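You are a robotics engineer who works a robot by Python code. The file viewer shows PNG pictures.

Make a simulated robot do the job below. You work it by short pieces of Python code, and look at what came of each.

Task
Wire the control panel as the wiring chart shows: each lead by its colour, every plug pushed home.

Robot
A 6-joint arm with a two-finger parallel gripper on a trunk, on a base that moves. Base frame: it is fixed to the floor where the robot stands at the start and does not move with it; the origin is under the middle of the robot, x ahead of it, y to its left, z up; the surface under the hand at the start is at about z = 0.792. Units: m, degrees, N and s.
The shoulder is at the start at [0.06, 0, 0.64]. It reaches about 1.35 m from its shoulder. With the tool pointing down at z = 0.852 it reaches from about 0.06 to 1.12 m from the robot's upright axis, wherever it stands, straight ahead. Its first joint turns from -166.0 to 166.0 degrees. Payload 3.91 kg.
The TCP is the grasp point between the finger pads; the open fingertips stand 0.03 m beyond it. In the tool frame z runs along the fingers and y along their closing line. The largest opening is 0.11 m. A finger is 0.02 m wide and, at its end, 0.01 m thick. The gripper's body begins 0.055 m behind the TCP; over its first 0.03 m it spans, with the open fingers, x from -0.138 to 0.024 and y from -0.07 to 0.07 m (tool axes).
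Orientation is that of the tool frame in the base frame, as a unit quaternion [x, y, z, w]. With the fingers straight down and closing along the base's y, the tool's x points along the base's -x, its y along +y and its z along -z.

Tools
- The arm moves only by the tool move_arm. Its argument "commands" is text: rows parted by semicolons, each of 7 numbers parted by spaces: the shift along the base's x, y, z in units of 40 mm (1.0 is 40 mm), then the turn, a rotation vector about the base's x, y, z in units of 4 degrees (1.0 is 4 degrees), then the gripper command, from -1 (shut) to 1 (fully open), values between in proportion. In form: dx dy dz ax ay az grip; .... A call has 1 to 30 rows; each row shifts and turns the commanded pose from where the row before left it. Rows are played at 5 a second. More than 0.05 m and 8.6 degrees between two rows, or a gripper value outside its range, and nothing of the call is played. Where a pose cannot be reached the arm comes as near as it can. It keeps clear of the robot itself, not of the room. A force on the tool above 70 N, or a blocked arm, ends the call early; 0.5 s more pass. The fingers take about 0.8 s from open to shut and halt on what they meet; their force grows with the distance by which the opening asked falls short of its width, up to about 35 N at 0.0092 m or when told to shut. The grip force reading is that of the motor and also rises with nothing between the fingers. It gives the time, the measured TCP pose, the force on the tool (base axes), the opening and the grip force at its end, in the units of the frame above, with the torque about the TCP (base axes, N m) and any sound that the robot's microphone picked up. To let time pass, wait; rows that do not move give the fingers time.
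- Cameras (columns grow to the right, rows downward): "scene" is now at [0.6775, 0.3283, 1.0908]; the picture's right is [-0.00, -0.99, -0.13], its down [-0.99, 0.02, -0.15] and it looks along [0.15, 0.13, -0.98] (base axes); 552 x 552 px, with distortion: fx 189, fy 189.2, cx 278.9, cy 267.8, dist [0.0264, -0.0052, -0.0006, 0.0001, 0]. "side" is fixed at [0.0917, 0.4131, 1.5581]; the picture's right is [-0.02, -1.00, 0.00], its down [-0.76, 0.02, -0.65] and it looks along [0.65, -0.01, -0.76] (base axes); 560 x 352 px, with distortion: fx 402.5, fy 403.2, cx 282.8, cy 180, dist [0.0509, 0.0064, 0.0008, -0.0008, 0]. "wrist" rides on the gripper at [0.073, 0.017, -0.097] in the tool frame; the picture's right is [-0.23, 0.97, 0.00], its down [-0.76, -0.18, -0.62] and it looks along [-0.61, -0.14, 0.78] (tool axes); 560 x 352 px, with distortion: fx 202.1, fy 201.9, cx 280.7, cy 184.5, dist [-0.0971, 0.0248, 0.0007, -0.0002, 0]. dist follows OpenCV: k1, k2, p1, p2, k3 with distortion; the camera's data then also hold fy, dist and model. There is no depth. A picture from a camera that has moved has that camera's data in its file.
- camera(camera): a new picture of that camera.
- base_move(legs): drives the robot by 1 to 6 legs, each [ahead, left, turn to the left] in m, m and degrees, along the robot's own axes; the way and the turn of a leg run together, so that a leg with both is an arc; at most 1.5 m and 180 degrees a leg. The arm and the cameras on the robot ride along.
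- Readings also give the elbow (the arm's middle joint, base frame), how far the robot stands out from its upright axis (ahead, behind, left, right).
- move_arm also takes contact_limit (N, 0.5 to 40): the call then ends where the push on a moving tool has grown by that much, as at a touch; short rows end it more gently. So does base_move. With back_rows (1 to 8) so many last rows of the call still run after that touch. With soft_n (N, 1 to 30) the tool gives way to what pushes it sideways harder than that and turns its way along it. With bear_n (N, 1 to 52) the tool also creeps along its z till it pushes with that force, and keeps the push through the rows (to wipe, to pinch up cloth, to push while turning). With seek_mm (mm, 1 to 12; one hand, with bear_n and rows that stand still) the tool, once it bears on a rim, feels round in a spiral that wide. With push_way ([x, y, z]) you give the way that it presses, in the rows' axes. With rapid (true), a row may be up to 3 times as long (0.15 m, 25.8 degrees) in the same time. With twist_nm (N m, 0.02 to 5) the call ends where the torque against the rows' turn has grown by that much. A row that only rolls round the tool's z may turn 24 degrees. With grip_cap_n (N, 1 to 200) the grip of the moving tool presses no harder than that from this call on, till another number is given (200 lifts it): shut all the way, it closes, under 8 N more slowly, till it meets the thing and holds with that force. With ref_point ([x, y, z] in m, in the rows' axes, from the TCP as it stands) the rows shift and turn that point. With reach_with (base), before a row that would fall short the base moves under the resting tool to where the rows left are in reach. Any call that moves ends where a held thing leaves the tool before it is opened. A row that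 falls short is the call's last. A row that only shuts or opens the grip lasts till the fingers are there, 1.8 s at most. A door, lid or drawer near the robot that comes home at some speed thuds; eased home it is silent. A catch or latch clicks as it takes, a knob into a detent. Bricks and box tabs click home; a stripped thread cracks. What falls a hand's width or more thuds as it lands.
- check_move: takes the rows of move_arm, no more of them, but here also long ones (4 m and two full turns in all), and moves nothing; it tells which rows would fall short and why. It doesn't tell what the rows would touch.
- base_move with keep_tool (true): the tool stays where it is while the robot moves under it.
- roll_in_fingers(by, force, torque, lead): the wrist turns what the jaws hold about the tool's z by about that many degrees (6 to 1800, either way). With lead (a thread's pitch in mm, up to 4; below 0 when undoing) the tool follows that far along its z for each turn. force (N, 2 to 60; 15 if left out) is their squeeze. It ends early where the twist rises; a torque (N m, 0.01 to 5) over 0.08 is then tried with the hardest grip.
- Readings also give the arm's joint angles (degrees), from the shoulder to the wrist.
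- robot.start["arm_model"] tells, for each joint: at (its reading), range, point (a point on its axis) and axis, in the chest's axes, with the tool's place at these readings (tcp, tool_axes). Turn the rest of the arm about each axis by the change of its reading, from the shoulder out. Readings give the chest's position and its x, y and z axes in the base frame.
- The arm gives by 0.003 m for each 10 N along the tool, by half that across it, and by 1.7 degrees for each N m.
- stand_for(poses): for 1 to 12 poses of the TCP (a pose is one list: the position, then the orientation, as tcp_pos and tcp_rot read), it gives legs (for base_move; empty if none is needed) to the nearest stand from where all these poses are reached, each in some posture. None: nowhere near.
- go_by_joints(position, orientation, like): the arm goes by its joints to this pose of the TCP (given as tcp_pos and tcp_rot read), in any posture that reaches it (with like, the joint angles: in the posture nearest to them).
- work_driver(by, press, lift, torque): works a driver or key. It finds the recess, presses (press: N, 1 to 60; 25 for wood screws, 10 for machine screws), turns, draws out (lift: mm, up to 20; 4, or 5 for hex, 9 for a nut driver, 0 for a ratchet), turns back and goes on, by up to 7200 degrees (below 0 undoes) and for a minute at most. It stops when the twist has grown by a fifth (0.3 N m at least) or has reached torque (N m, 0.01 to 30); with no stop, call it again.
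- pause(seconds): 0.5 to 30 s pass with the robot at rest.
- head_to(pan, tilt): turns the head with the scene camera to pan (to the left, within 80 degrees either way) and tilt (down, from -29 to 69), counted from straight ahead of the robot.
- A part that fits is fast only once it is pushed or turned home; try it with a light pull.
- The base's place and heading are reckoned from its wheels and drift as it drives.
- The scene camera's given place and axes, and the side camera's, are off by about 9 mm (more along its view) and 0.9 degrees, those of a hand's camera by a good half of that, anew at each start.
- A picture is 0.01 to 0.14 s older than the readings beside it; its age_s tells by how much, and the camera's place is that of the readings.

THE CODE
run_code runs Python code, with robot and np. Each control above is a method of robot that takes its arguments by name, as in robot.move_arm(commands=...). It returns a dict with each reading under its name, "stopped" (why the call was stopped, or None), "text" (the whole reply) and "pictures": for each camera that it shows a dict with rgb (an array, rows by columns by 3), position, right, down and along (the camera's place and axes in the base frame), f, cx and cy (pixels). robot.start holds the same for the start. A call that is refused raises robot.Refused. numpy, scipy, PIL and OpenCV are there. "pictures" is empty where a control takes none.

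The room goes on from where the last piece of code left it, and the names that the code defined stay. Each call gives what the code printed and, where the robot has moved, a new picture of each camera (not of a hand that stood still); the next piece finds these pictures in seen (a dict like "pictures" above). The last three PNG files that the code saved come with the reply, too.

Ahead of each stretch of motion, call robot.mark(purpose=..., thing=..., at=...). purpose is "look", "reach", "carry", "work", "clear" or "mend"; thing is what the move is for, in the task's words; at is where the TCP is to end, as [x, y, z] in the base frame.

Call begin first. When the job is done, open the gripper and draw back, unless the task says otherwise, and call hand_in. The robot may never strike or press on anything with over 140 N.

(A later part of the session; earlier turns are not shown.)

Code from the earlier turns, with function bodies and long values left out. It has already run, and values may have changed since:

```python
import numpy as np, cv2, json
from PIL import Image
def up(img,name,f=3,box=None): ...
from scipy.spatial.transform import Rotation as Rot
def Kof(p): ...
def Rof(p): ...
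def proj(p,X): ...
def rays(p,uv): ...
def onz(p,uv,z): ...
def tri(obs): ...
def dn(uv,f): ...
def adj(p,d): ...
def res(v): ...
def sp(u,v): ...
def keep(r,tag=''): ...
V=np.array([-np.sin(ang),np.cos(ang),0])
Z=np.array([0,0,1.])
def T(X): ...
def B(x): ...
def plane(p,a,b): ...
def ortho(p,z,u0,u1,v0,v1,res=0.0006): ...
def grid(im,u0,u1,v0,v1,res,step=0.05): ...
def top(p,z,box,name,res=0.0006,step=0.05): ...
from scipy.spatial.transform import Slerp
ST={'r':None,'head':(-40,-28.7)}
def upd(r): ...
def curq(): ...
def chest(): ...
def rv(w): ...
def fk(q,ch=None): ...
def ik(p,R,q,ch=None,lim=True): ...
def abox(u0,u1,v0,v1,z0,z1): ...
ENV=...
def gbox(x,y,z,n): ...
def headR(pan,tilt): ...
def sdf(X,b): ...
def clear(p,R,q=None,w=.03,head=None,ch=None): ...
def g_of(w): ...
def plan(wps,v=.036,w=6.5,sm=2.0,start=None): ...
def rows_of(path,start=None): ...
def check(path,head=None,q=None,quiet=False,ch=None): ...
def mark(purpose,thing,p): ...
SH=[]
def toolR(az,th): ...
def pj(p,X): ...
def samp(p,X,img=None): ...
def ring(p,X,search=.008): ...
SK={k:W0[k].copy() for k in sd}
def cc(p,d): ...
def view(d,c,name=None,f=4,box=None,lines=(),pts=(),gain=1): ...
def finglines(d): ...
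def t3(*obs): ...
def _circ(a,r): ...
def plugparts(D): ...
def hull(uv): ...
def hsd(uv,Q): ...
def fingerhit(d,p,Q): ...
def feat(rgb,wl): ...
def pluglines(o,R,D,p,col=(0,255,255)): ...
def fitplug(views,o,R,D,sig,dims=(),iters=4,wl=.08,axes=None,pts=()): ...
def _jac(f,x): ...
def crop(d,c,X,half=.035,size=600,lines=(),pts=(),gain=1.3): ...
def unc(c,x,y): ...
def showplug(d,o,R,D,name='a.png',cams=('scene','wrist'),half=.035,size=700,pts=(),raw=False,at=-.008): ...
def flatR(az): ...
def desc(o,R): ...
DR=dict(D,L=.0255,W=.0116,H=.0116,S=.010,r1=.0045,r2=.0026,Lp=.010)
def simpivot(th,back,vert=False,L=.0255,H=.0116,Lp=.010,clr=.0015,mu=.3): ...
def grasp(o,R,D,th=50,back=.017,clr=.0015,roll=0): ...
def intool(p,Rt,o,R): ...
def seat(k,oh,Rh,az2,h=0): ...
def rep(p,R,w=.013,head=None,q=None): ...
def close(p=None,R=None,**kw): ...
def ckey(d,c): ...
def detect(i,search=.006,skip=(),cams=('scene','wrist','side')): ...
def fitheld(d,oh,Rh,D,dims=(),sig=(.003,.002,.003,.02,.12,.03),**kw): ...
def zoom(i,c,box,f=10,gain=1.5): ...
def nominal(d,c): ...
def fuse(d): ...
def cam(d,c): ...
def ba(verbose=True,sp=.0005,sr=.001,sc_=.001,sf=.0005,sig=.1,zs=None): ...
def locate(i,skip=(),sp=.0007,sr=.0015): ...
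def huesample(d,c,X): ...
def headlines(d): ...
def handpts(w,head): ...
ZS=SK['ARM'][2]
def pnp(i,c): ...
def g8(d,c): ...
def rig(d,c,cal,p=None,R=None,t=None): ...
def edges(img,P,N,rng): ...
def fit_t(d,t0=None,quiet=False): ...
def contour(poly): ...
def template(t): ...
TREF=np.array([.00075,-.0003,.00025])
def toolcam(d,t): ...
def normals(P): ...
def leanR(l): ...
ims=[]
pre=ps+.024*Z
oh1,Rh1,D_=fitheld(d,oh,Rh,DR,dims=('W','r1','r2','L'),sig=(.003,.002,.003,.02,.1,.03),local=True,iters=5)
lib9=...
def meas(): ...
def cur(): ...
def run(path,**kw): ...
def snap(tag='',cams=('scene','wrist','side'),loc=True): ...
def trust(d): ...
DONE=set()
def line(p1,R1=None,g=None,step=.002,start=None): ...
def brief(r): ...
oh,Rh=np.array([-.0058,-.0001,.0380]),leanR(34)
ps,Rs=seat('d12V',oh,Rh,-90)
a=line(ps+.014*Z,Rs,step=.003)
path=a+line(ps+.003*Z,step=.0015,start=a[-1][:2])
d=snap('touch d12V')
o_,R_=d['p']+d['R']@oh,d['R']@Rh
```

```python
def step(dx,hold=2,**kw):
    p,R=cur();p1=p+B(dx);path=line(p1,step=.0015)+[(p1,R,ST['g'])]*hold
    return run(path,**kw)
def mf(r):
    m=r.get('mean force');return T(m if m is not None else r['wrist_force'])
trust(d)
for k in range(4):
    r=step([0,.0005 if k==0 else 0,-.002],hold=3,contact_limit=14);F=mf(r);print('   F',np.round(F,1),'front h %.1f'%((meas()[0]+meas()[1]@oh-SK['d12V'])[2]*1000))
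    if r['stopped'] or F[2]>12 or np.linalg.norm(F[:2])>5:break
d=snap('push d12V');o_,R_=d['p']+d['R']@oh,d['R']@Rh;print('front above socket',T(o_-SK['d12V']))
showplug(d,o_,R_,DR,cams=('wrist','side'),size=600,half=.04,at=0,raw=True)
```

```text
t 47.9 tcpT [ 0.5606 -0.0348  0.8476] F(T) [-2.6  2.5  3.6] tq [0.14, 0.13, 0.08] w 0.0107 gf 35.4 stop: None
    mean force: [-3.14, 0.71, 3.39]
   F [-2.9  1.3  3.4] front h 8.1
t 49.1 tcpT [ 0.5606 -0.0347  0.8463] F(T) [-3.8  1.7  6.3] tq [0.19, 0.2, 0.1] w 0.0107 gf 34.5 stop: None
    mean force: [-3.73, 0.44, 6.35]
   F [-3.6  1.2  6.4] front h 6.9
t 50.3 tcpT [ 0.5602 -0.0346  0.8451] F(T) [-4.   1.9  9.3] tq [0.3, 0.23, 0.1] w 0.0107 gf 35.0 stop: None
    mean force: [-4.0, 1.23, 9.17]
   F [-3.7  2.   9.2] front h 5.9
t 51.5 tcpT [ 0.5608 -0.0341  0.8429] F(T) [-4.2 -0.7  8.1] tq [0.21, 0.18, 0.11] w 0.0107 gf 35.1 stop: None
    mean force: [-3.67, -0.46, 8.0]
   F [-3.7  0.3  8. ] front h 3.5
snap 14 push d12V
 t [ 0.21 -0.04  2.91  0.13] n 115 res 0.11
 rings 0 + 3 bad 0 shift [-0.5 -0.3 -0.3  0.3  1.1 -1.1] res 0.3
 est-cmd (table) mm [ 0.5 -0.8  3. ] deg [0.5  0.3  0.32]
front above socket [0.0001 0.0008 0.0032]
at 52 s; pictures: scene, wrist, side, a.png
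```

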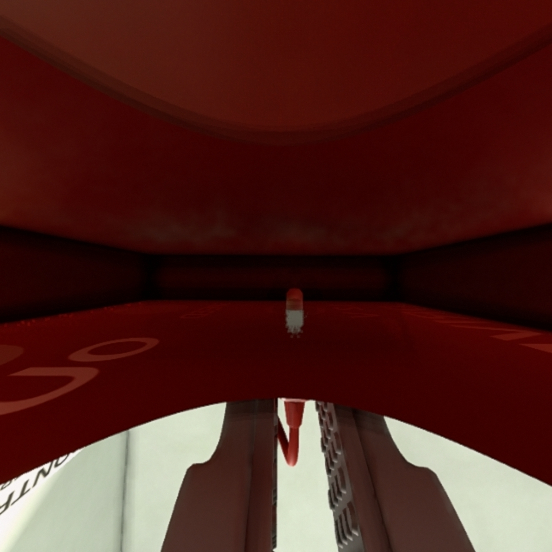

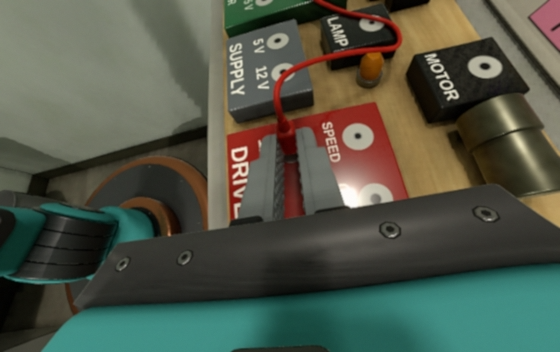

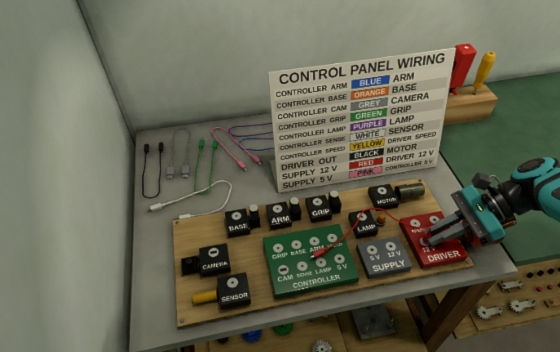

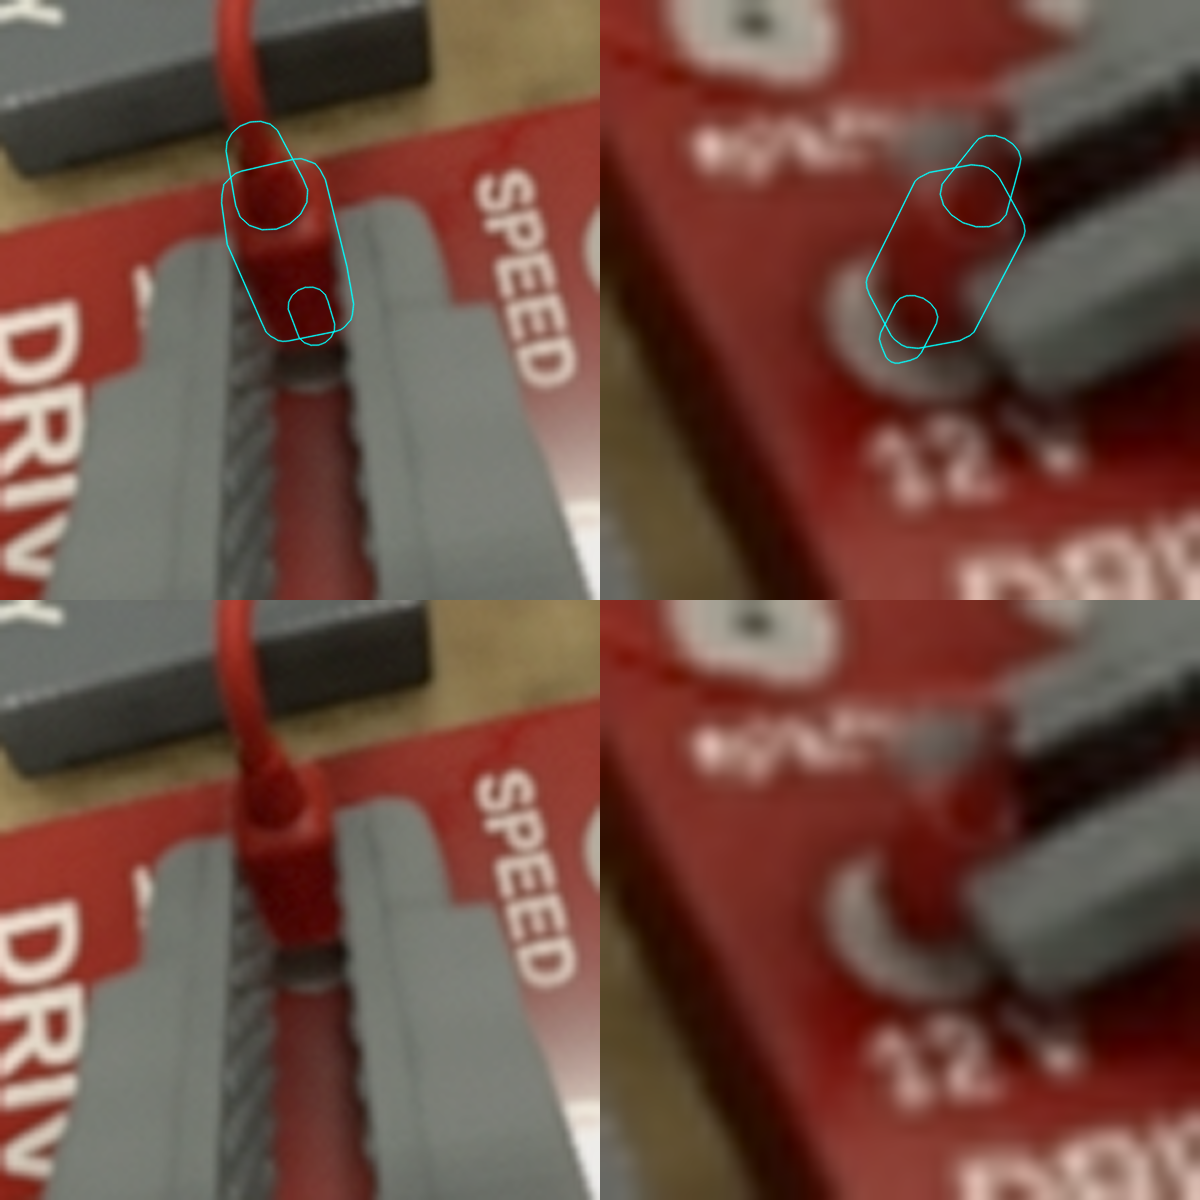

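```python
for k in range(4):
    r=step([-.0005 if k==0 else 0,0,-.0025],hold=3);F=mf(r);print('   F',np.round(F,1),'front h %.1f'%((meas()[0]+meas()[1]@oh-SK['d12V'])[2]*1000))
    if r['stopped'] or F[2]>17 or np.linalg.norm(F[:2])>7:break
d=snap('home d12V');o_,R_=d['p']+d['R']@oh,d['R']@Rh;print('front above socket',T(o_-SK['d12V']))
showplug(d,o_,R_,DR,cams=('wrist','side'),size=600,half=.04,at=0,raw=True)
```

```text
t 52.6 tcpT [ 0.5602 -0.035   0.8397] F(T) [ 0.  -0.5 10.1] tq [0.3, 0.08, 0.01] w 0.0107 gf 35.0 stop: None
    mean force: [0.04, -0.57, 10.01]
    heard: snap
   F [-0.1 -0.6 10. ] front h 0.3
t 53.7 tcpT [ 0.5602 -0.0352  0.8394] F(T) [-0.5 -0.2 16.5] tq [0.53, 0.08, -0.04] w 0.0107 gf 35.1 stop: None
    mean force: [-0.18, 0.15, 17.3]
   F [-0.1  0.2 17.3] front h 0.3
snap 15 home d12V
 t [ 0.5  -0.09  3.03 -0.01] n 45 res 0.07
 rings 0 + 3 bad 0 shift [ 0.2 -0.3 -0.2  0.1  0.1 -0.1] res 0.1
 est-cmd (table) mm [ 0.6 -1.2  5.7] deg [1.06 0.02 0.11]
front above socket [-0.0001  0.0007  0.0012]
at 54 s; pictures: scene, wrist, side, a.png
```

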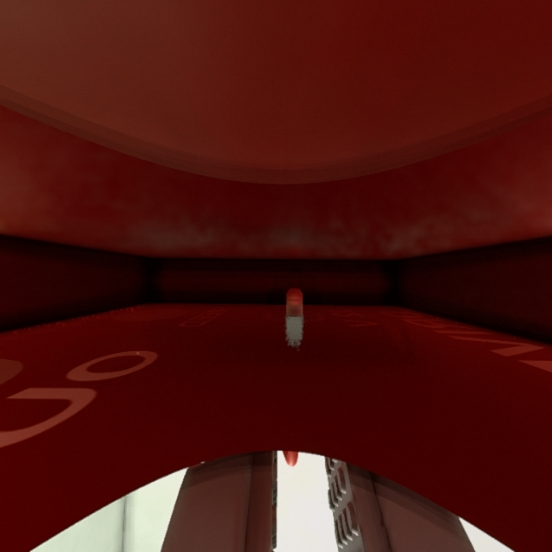

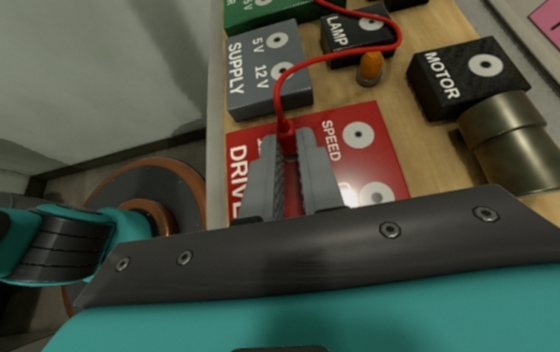

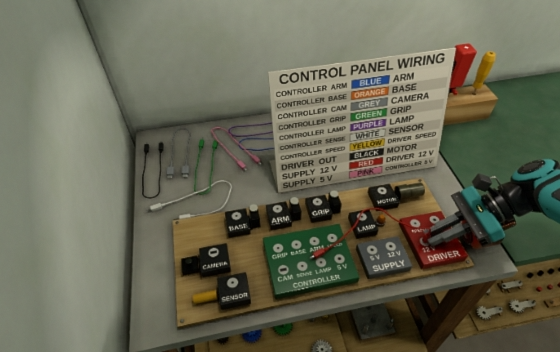

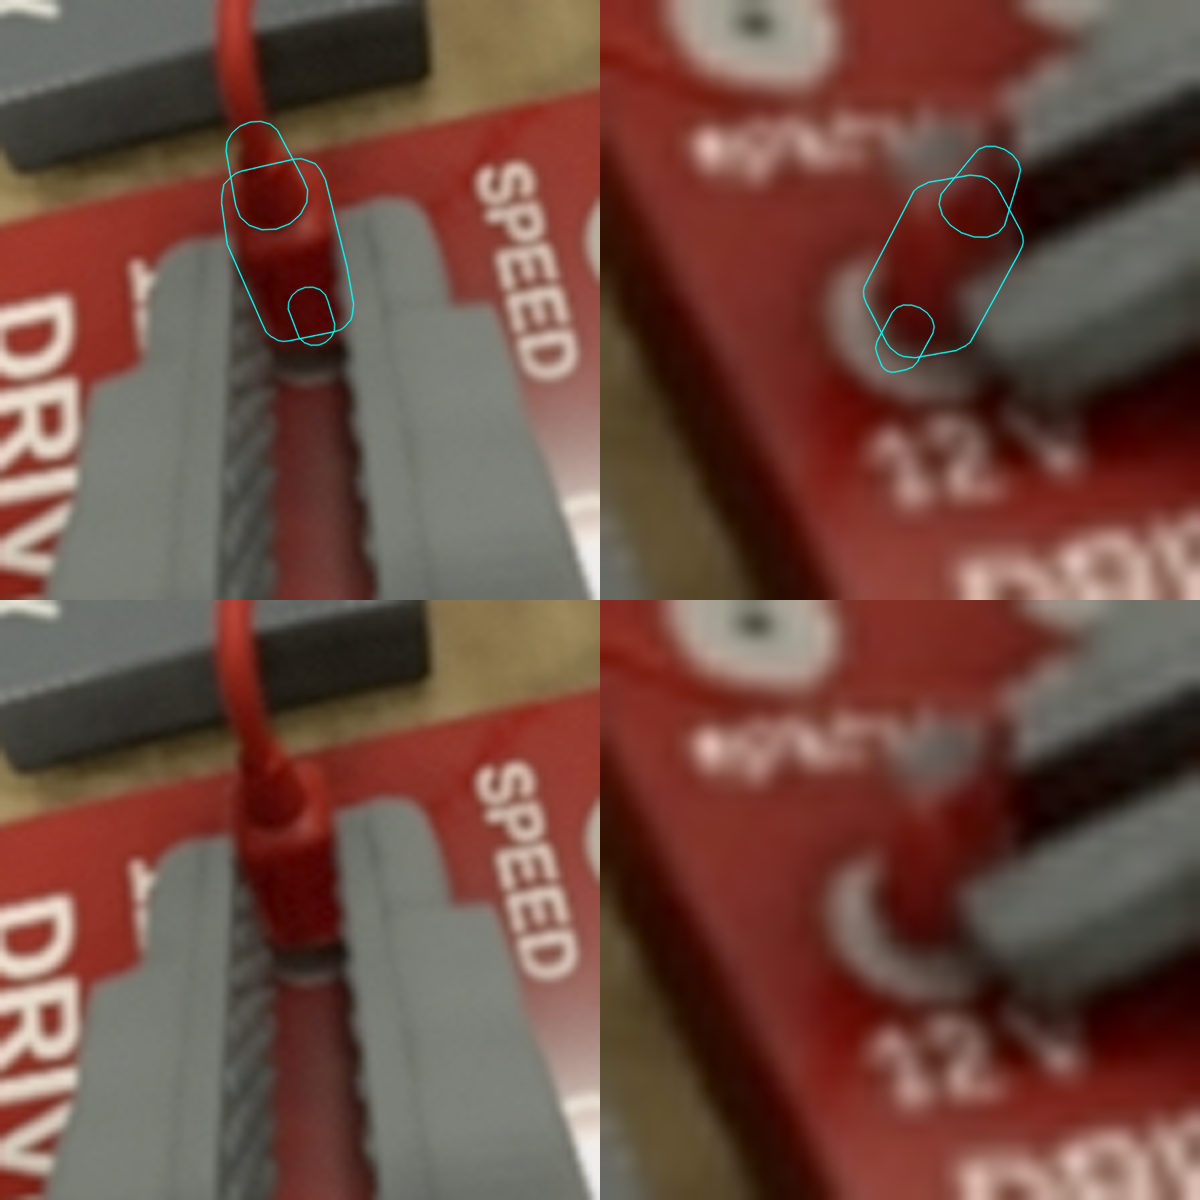

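```python
z0=meas()[0][2]
r=step([.0003,0,.0072],hold=3);F=mf(r);print('   F',np.round(F,1),'rose %.1f'%((meas()[0][2]-z0)*1000))
if F[2]<-1.5 and meas()[0][2]-z0<.0018:
    p,R=cur();p=p-.001*Z;back=p-.035*R[:,2]+.02*Z
    mark('clear','red plug in DRIVER 12 V',back)
    r=run([(p,R,-1),(p,R,g_of(.026))]+plan([(back,R,g_of(.028),.02)],start=(p,R),sm=1.5)[0:0])
    r=run(plan([(back,R,g_of(.028),.018)],sm=1.5));DONE.add('d12V')
    d=snap('left d12V')
    showplug(d,SK['d12V'],np.c_[-Z,np.cross(-V,-Z),-V],DR,cams=('scene','wrist','side'),size=500,half=.04,raw=True,at=-.012)
    top(cam(d,'side'),ZS+.006,(0.5,0.72,-0.1,0.36),'b.png',0.0004,.02)
```

```text
t 55.4 tcpT [ 0.5604 -0.0346  0.8402] F(T) [-2.3 -0.9 -7.4] tq [-0.19, 0.01, 0.04] w 0.0107 gf 34.9 stop: None
    mean force: [-2.19, 0.01, -5.6]
   F [-2.1  0.4 -5.6] rose 0.8
t 56.2 tcpT [ 0.5619 -0.0363  0.8417] F(T) [ 0.7  0.2 -0.7] tq [0.01, -0.01, 0.01] w 0.0256 gf 0.1 stop: None
t 57.7 tcpT [ 0.5604 -0.0642  0.8802] F(T) [-0.1  0.6  0. ] tq [0.01, -0.01, 0.03] w 0.0278 gf 0.1 stop: None
snap 16 left d12V
 t [ 0.17  0.08  2.88 -0.09] n 190 res 0.43
 rings 2 + 5 bad 0 shift [-0.6 -0.  -0.3  2.8  0.2 -1.5] res 0.6
 est-cmd (table) mm [ 0.  -0.8  0.2] deg [0.2  0.   0.19]
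at 58 s; pictures: scene, wrist, side, a.png, b.png
```

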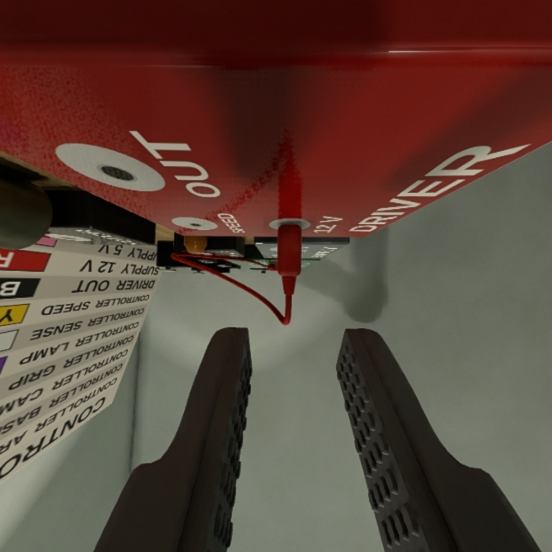

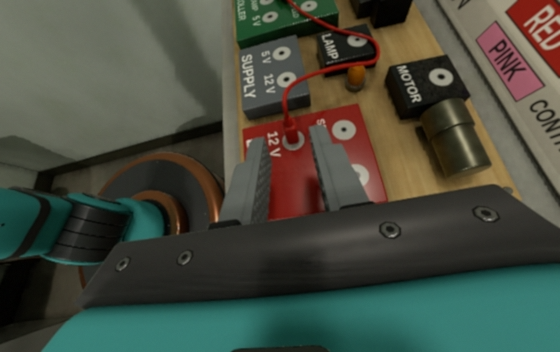

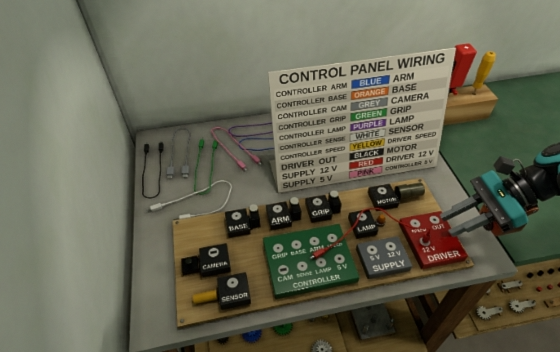

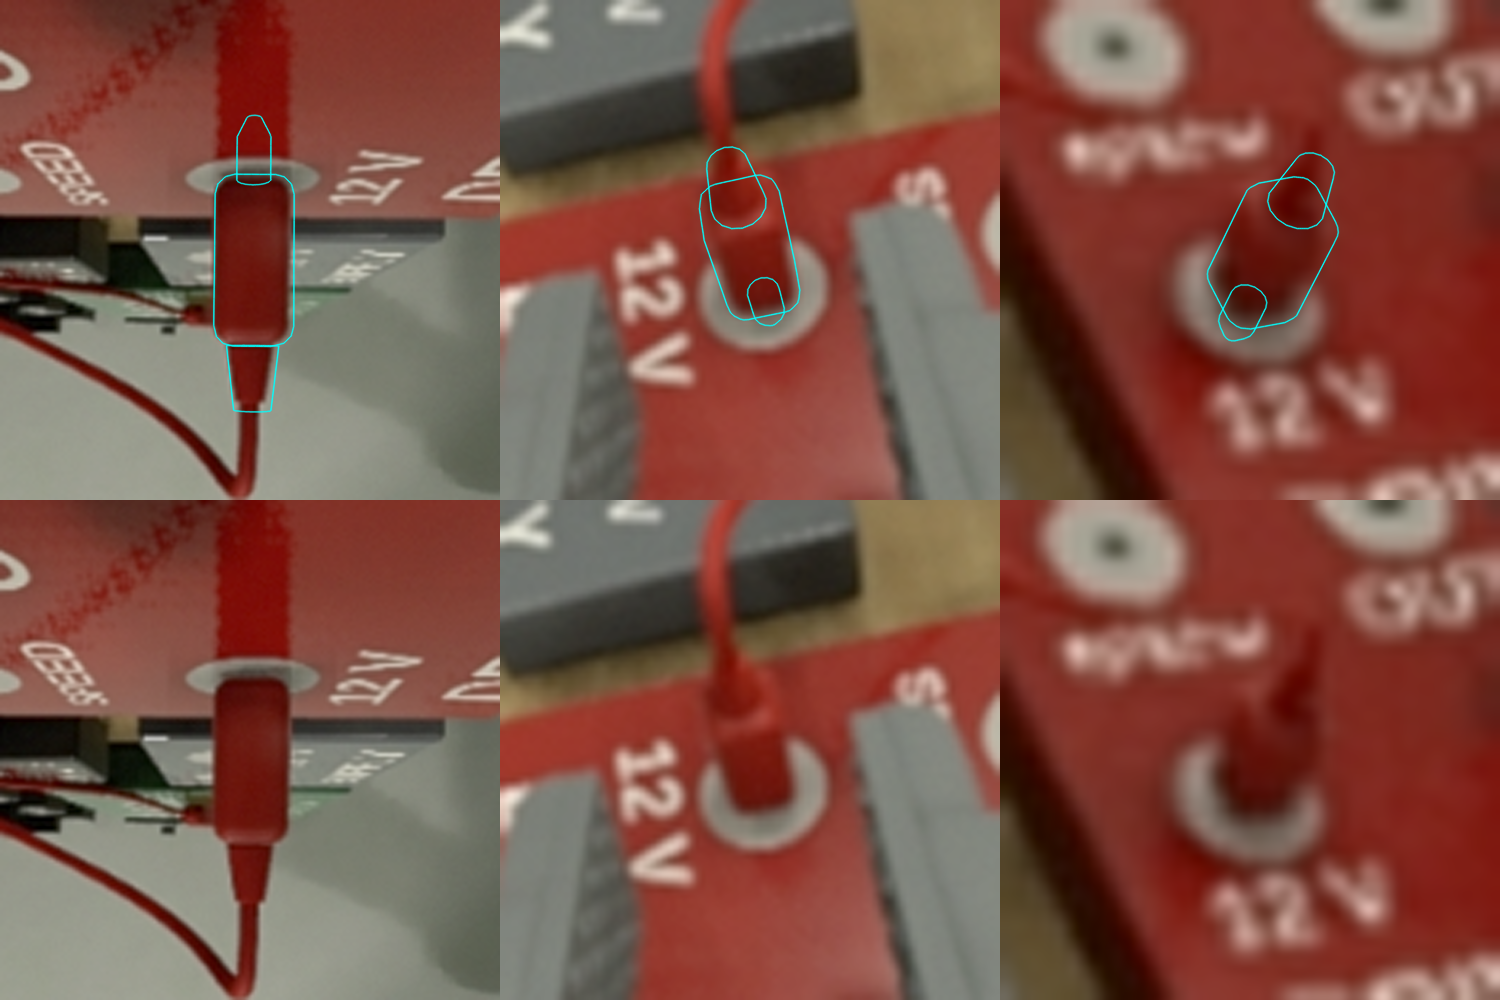

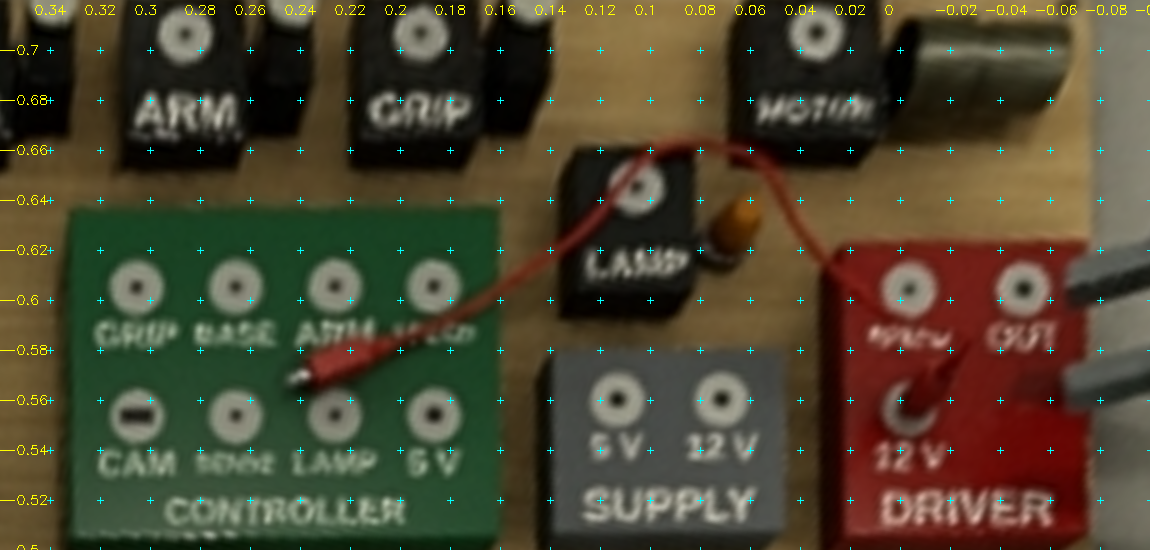

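```python
DR.update(L=.0255,W=.0114,H=.0114,r=.0025,S=.009,r1=.0037,r2=.0024)
lib10=r'''
def iksol(p,R,prefer=None,ch=None):
    """elbow-up solutions, nearest to prefer first"""
    q0=curq() if prefer is None else prefer;out=[]
    a1=-np.degrees(np.arctan2(p[1],p[0]-.06))
    for q in [q0]+[np.array([a1,15,95,j4,j5,j6]) for j4,j5 in ((0,70),(60,70),(-60,70),(140,-60),(-140,-60)) for j6 in (-120,0,120)]:
        q1,e=ik(p,R,q,ch)
        if e<1e-3 and not any(np.abs(q1-o).max()<2 for o in out):out.append(q1)
    return sorted(out,key=lambda q:np.abs(q-q0).sum())
def transit(pts,R1,g1,q1=None,rot=(0,1),v=.034,w=7.0,sm=2.5,vend=None,start=None,q0=None,gw=(0,.5)):
    """positions through pts; the hand turns as its joints would, between the fractions rot of the time"""
    p0,R0=start or cur();P=np.array([p0]+list(pts));q0=ik(p0,R0,curq() if q0 is None else q0)[0]
    if q1 is None:
        so=iksol(P[-1],R1,q0)
        if not so:raise ValueError('no posture')
        q1=so[0]
    ss=np.linspace(0,1,25);Rs=[fk(q0+s_*(q1-q0))[1] for s_ in ss];Rs[0],Rs[-1]=R0,R1;Rs=Rot.from_matrix(Rs)
    an=np.r_[0,np.cumsum(np.degrees((Rs[1:]*Rs[:-1].inv()).magnitude())+1e-6)];sl=Slerp(an/an[-1],Rs)
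    vs=np.full(len(P)-1,v) if np.isscalar(v) else np.array(v,float)
    if vend:vs[-1]=vend
    ts=np.r_[0,np.cumsum(np.linalg.norm(np.diff(P,axis=0),axis=1)/vs+1e-6)];n=int(np.ceil(max(ts[-1],an[-1]/w/(rot[1]-rot[0]))+sm));Tt=n-sm;ts/=ts[-1];out=[]
    for k in range(1,n+1):
        tt=np.clip((k-np.linspace(0,sm,15))/Tt,0,1)
        out.append((np.array([np.interp(tt,ts,P[:,j]).mean() for j in range(3)]),sl(np.clip((tt-rot[0])/(rot[1]-rot[0]),0,1)).mean().as_matrix(),float(ST['g']+(g1-ST['g'])*np.clip((tt-gw[0])/(gw[1]-gw[0]),0,1).mean())))
    out[-1]=(P[-1],R1,g1);return out
def plugged(k,D):
    DONE.add(k);c=T(SK[k]);ENV['P'+k]=abox(c[0]-.008,c[0]+.008,c[1]-.008,c[1]+.008,ZS,ZS+D['L']+D['S']+.006)
def safe(path,lim=.006,**kw):
    em,wst,q=check(path,**kw);bad=[(k,x) for k,x in wst.items() if x[0]<(lim if k!='fing' else -.0015)]
    if em>.002 or bad:print('NOT SAFE',em,bad);return False
    t=robot.check_move(commands='; '.join(rows_of(path)[:30]))['text']
    if 'every row is in reach' not in t:print(t);return False
    return True
'''
open('lib10.py','w').write(lib10);exec(lib10)
plugged('d12V',DR)
o2=B([.571,.236,ZS+.0057]);R2=flatR(110)
pg,Rg=grasp(o2,R2,DR,th=48,back=.018,clr=.0008);qg=iksol(pg,Rg)[0];rep(pg,Rg,.024,q=qg)
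oh,Rh=intool(pg,Rg,o2,R2)
for az2 in (110,130,145,160):
    for l in (48,36):
        ps,Rs=seat('s12V',oh,leanR(l),az2);print(az2,l,end='');rep(ps,Rs,q=qg)
pre=pg-.02*Rg[:,2]+.045*Z
path=transit([B([.55,-.05,.97]),B([.56,.08,1.0]),pre+.04*Z,pre],Rg,g_of(.024),rot=(.12,.88),vend=.02)
if safe(path):
    mark('reach','red lead, second plug',pg)
    r=run(path);d=snap('pre red2')
    o2,R2,_=fitplug([(d,'scene'),(d,'wrist')],o2,R2,DR,[.005,.005,.001,.02,.03,.2],local=True);desc(o2,R2)
    showplug(d,o2,R2,DR,size=600)
```

```text
q [ -19.    4.  118.   48.   78. -122.] err 0.0000 {'fing': '1 ctrl', 'body': '35 sv1', 'wcam': '12 bulb'}
110 48 q [-39.  -4. 124. -44.  73. -64.] err 0.0000 {'fing': '4 supply', 'body': '58 ctrl', 'head': '9 ctrl', 'neck': '57 ctrl'}
110 36 q [-43.  -1. 126. -54.  78. -56.] err 0.0000 {'fing': '2 supply', 'body': '41 ctrl', 'head': '-10 ctrl', 'neck': '20 ctrl'}
130 48 q [-38.  -9. 129. -49.  60. -77.] err 0.0000 {'fing': '4 supply', 'body': '58 ctrl', 'head': '9 ctrl'}
130 36 q [-43.  -8. 132. -63.  64. -65.] err 0.0000 {'fing': '2 supply', 'body': '41 ctrl', 'head': '-8 ctrl', 'neck': '56 ctrl'}
145 48 q [-36. -13. 132. -50.  49. -90.] err 0.0000 {'fing': '4 supply', 'body': '58 ctrl', 'head': '15 ctrl'}
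145 36 q [-41. -13. 137. -68.  52. -72.] err 0.0000 {'fing': '2 supply', 'body': '41 ctrl', 'head': '8 board'}
160 48 q [ -32.  -16.  135.  -47.   37. -106.] err 0.0000 {'fing': '4 supply', 'body': '58 ctrl', 'head': '35 board'}
160 36 q [-36. -17. 140. -72.  37. -82.] err 0.0000 {'fing': '2 supply', 'body': '41 ctrl', 'head': '18 board'}
39 rows; ikerr 0.0000 q end [ -17.    2.  113.   47.   83. -118.] max dq [1. 1. 1. 0. 1. 7.] | J5 [83. 97.]
  clear: {'fing': '27 Pd12V@0'}
t 67.2 tcpT [0.5877 0.1906 0.9015] F(T) [ 0.2  0.7 -1.3] tq [0.0, -0.02, 0.01] w 0.0243 gf 0.0 stop: None
snap 17 pre red2
 t [-1.   -0.39  2.85 -0.38] n 197 res 0.45
 rings 11 + 9 bad 0 shift [ 0.2  0.   0.4  0.5 -1.6 -0.2] res 0.6
 est-cmd (table) mm [ 0.6 -0.1  0.6] deg [ 0.12 -0.09 -0.24]
 fit: moved mm [0.6 0.2 0.2] deg [ 2.7 -0.9  1.1] +- [0.2 0.1 0.3] [0.9 1.2 0.4] views 2 rms 0.23
 plug front [0.5706 0.2365 0.8197] az 111.1 pitch 0.9 roll 2.7
at 67 s; pictures: scene, wrist, side, a.png
```

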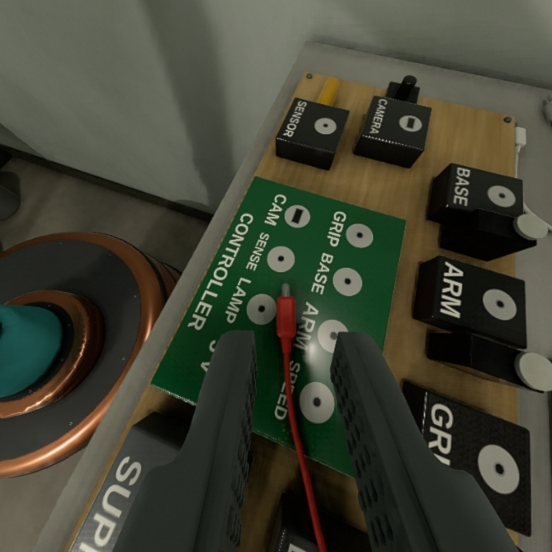

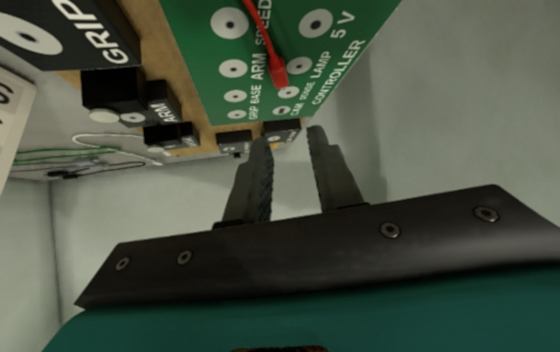

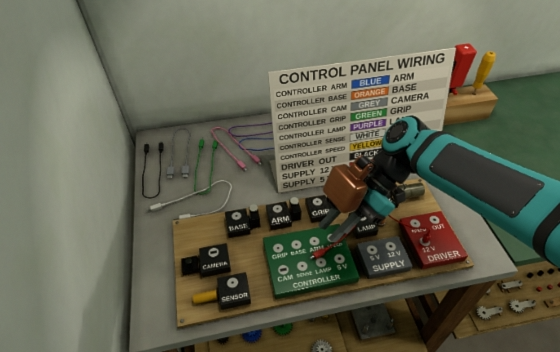

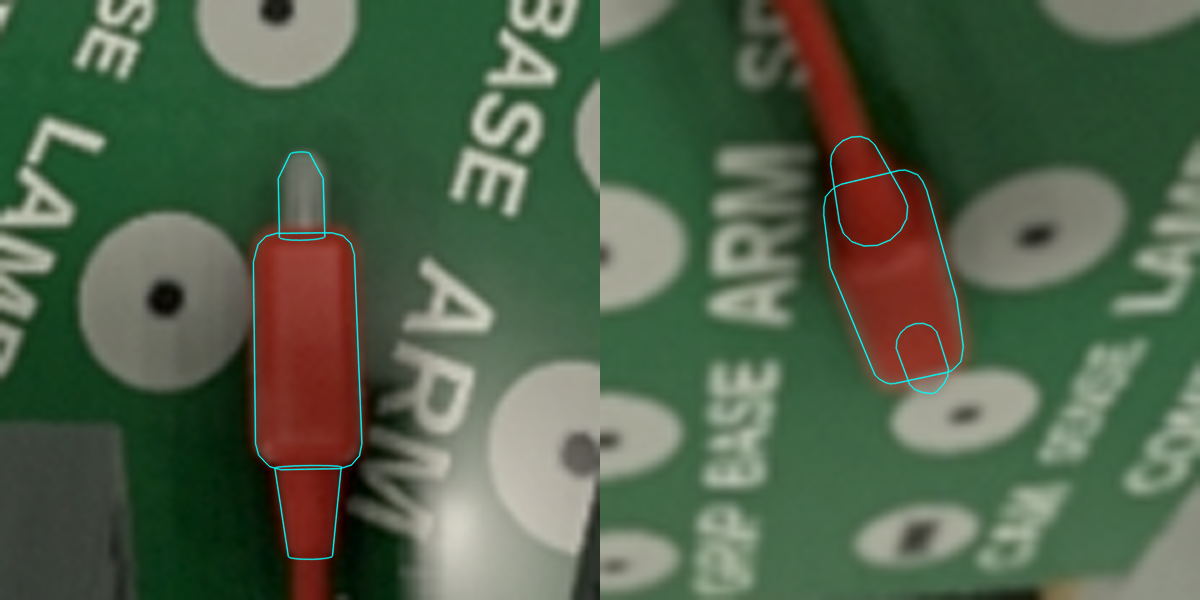

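```python
def down_and_close(d,o,R,D,th=48,back=.018,clr=.0008,w=.024,roll=0,thing=''):
    trust(d);pg,Rg=grasp(o,R,D,th=th,back=back,clr=clr,roll=roll)
    path=plan([(pg+.012*R[:,2]-.003*R[:,0],Rg,g_of(w),.02),(pg,Rg,g_of(w),.008)],sm=1.5)
    if not safe(path):return None
    mark('reach',thing,pg)
    r=run(path+[(pg,Rg,g_of(w)),(pg,Rg,-1),(pg,Rg,-1)]);return intool(pg,Rg,o,R)
o2[2]=ZS+.0058
oh,Rh=down_and_close(d,o2,flatR(111.1),DR,thing='red lead, second plug')
d=snap('closed red2');oh1,Rh1,_=fitheld(d,oh,Rh,DR,local=True,iters=5);i0=len(SH)-1
p,R=cur();ps,Rs=seat('s12V',oh1,Rh1,140)
mark('carry','red lead, second plug to SUPPLY 12 V',ps)
r=run(plan([(p+.045*Z,R,-1,.014)],sm=2))
d=snap('lift red2');oh2,Rh2,_=fitheld(d,oh1,Rh1,DR,local=True,iters=5)
showplug(d,d['p']+d['R']@oh2,d['R']@Rh2,DR,size=600,half=.028,at=-.012)
Image.fromarray(np.hstack([zoom(i,'wrist',(266,108,306,164),9) for i in (i0,-1)]+[zoom(i,'scene',(266,270,326,438),3) for i in (i0,-1)])).save('b.png')
```

```text
6 rows; ikerr 0.0000 q end [ -19.    5.  117.   47.   78. -122.] max dq [0. 1. 1. 0. 1. 1.] | J5 [78. 82.]
  clear: {'fing': '1 ctrl@5', 'body': '35 sv1@5', 'wcam': '11 bulb@5'}
t 69.3 tcpT [0.5828 0.206  0.8436] F(T) [-0.2 -0.3  0.1] tq [0.01, 0.02, 0.0] w 0.0109 gf 35.1 stop: None
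    mean force: [-0.17, 0.21, 0.06]
snap 18 closed red2
 t [-1.21 -0.33  2.72 -0.04] n 194 res 0.39
 rings 6 + 4 bad 0 shift [ 0.   0.2  0.1 -2.1 -0.7 -0.5] res 0.3
 est-cmd (table) mm [0.2 0.6 0.4] deg [-0.01  0.11  0.3 ]
 fit: moved mm [-0.1 -0.3 -4.3] deg [ 0.8  7.2 -0.7] +- [0.1 0.1 0.2] [0.6 0.8 0.2] views 2 rms 0.27
 in hand [-2.4 -0.3 42.8] lean 55.2 side -0.7 roll -0.8 tip [-8.1 -0.4 51.1] {}
t 70.9 tcpT [0.5833 0.205  0.8859] F(T) [ 0.9 -0.1 -0.7] tq [-0.02, 0.05, 0.02] w 0.0109 gf 35.3 stop: None
snap 19 lift red2
 t [-1.51 -0.38  2.62  0.03] n 195 res 0.19
 rings 6 + 8 bad 0 shift [ 0.4  0.1  0.3 -1.9 -0.9 -0. ] res 0.4
 est-cmd (table) mm [ 0.7 -0.2 -0.6] deg [-0.11  0.13  0.3 ]
 fit: moved mm [ 0.  -0.2 -1. ] deg [ 1.   5.1 -0.6] +- [0.1 0.1 0.2] [0.6 0.7 0.2] views 2 rms 0.22
 in hand [-1.6 -0.5 43.4] lean 60.3 side -1.1 roll -1.9 tip [-6.6 -0.7 52.1] {}
at 71 s; pictures: scene, wrist, side, a.png, b.png
```

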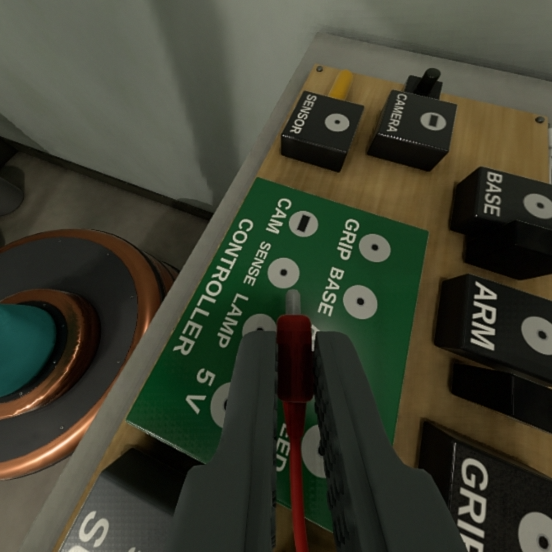

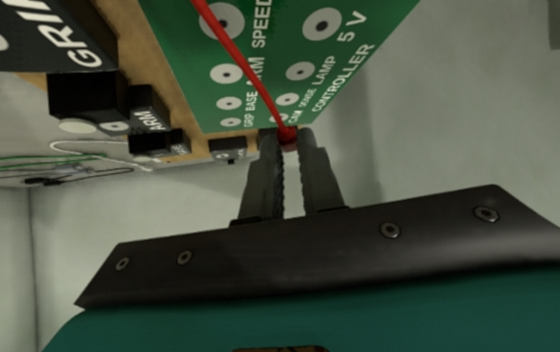

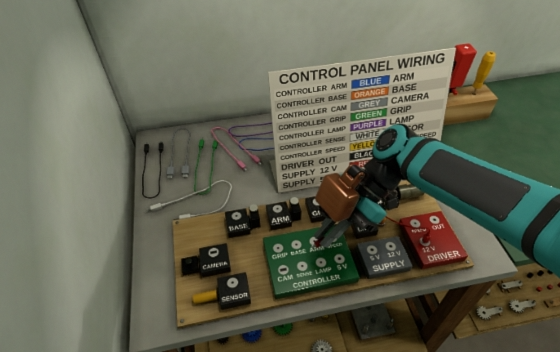

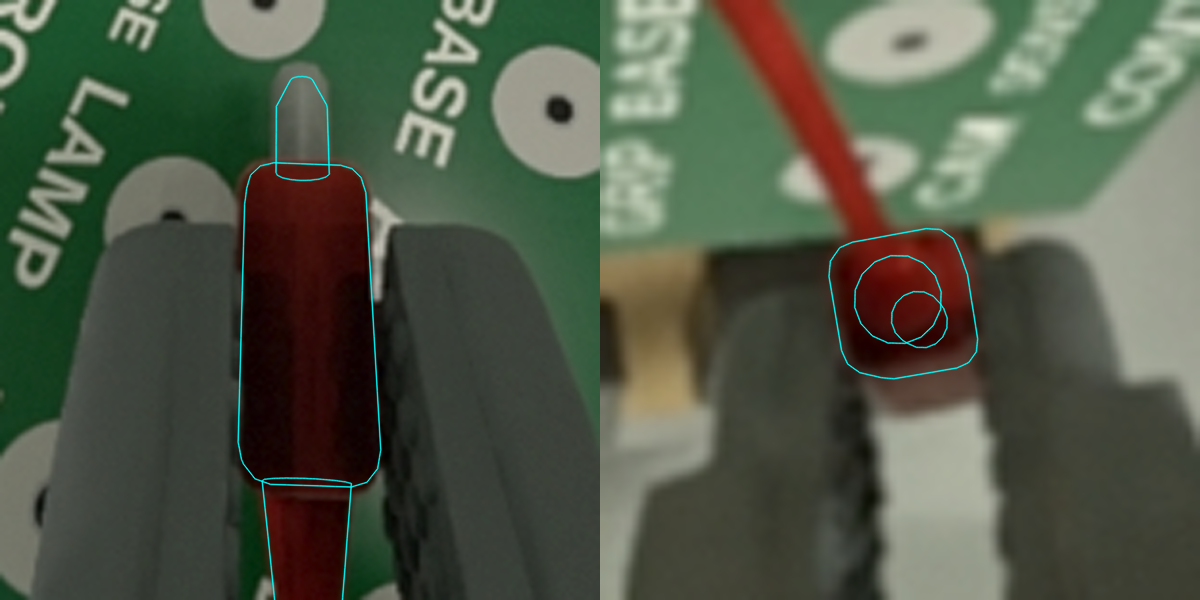

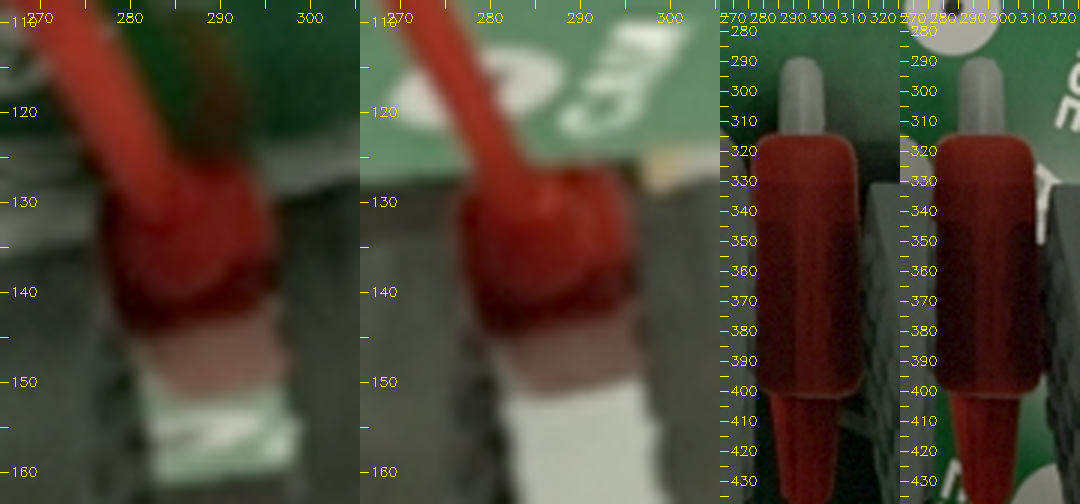

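```python
def held_from(d,o,R):
    oh,Rh=intool(d['p'],d['R'],o,R);l=np.degrees(np.arctan2(Rh[2,0],-Rh[0,0]));oh[1]=0;print(' held',np.round(oh*1000,1),'lean %.1f'%l);return oh,leanR(l)
def compare(i0,i1=-1,name='b.png'):
    Image.fromarray(np.hstack([zoom(i,'wrist',(266,108,306,164),9) for i in (i0,i1)]+[zoom(i,'scene',(262,270,330,438),3) for i in (i0,i1)])).save(name)
oh,Rh=held_from(SH[i0],o2,flatR(111.1))
ps,Rs=seat('s12V',oh,Rh,135);pre=ps+.024*Z
path=transit([B([.48,.20,1.01]),B([.44,.12,.98]),B([.49,.09,.91]),pre+.015*Z,pre],Rs,-1,rot=(.15,.85),v=.026,vend=.012)
if safe(path):
    r=run(path);d=snap('pre s12V')
    o_,R_=d['p']+d['R']@oh,d['R']@Rh;desc(o_,R_);print('tip - socket',T(o_+R_[:,0]*.01-SK['s12V']))
    showplug(d,o_,R_,DR,size=700,half=.04,pts=[(SK['s12V'],(255,255,0))],at=0);compare(i0);view(d,'side','c.png',4,(240,120,560,320));
```

```text
held [-5.1  0.  40. ] lean 48.0
23 rows; ikerr 0.0000 q end [-38. -11. 128. -48.  58. -84.] max dq [3. 2. 3. 7. 5. 4.] | J5 [58. 90.]
  clear: {'fing': '28 supply@22', 'head': '33 ctrl@22'}
t 76.1 tcpT [0.5463 0.0848 0.8707] F(T) [-0.3 -0.8  0.4] tq [-0.01, -0.01, 0.03] w 0.0109 gf 35.0 stop: None
snap 20 pre s12V
 t [-1.67 -0.92  0.69 -0.04] n 198 res 0.12
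 rings 3 + 7 bad 0 shift [-0.3  0.9 -0.6  0.6 -2.  -0.1] res 0.4
 est-cmd (table) mm [-0.6  0.4  0. ] deg [-0.35  0.15  0.07]
 plug front [0.5631 0.0691 0.8376] az -112.7 pitch -89.6 roll 0.4
tip - socket [-0.0006  0.0001  0.0141]
at 76 s; pictures: scene, wrist, side, a.png, b.png, c.png
```

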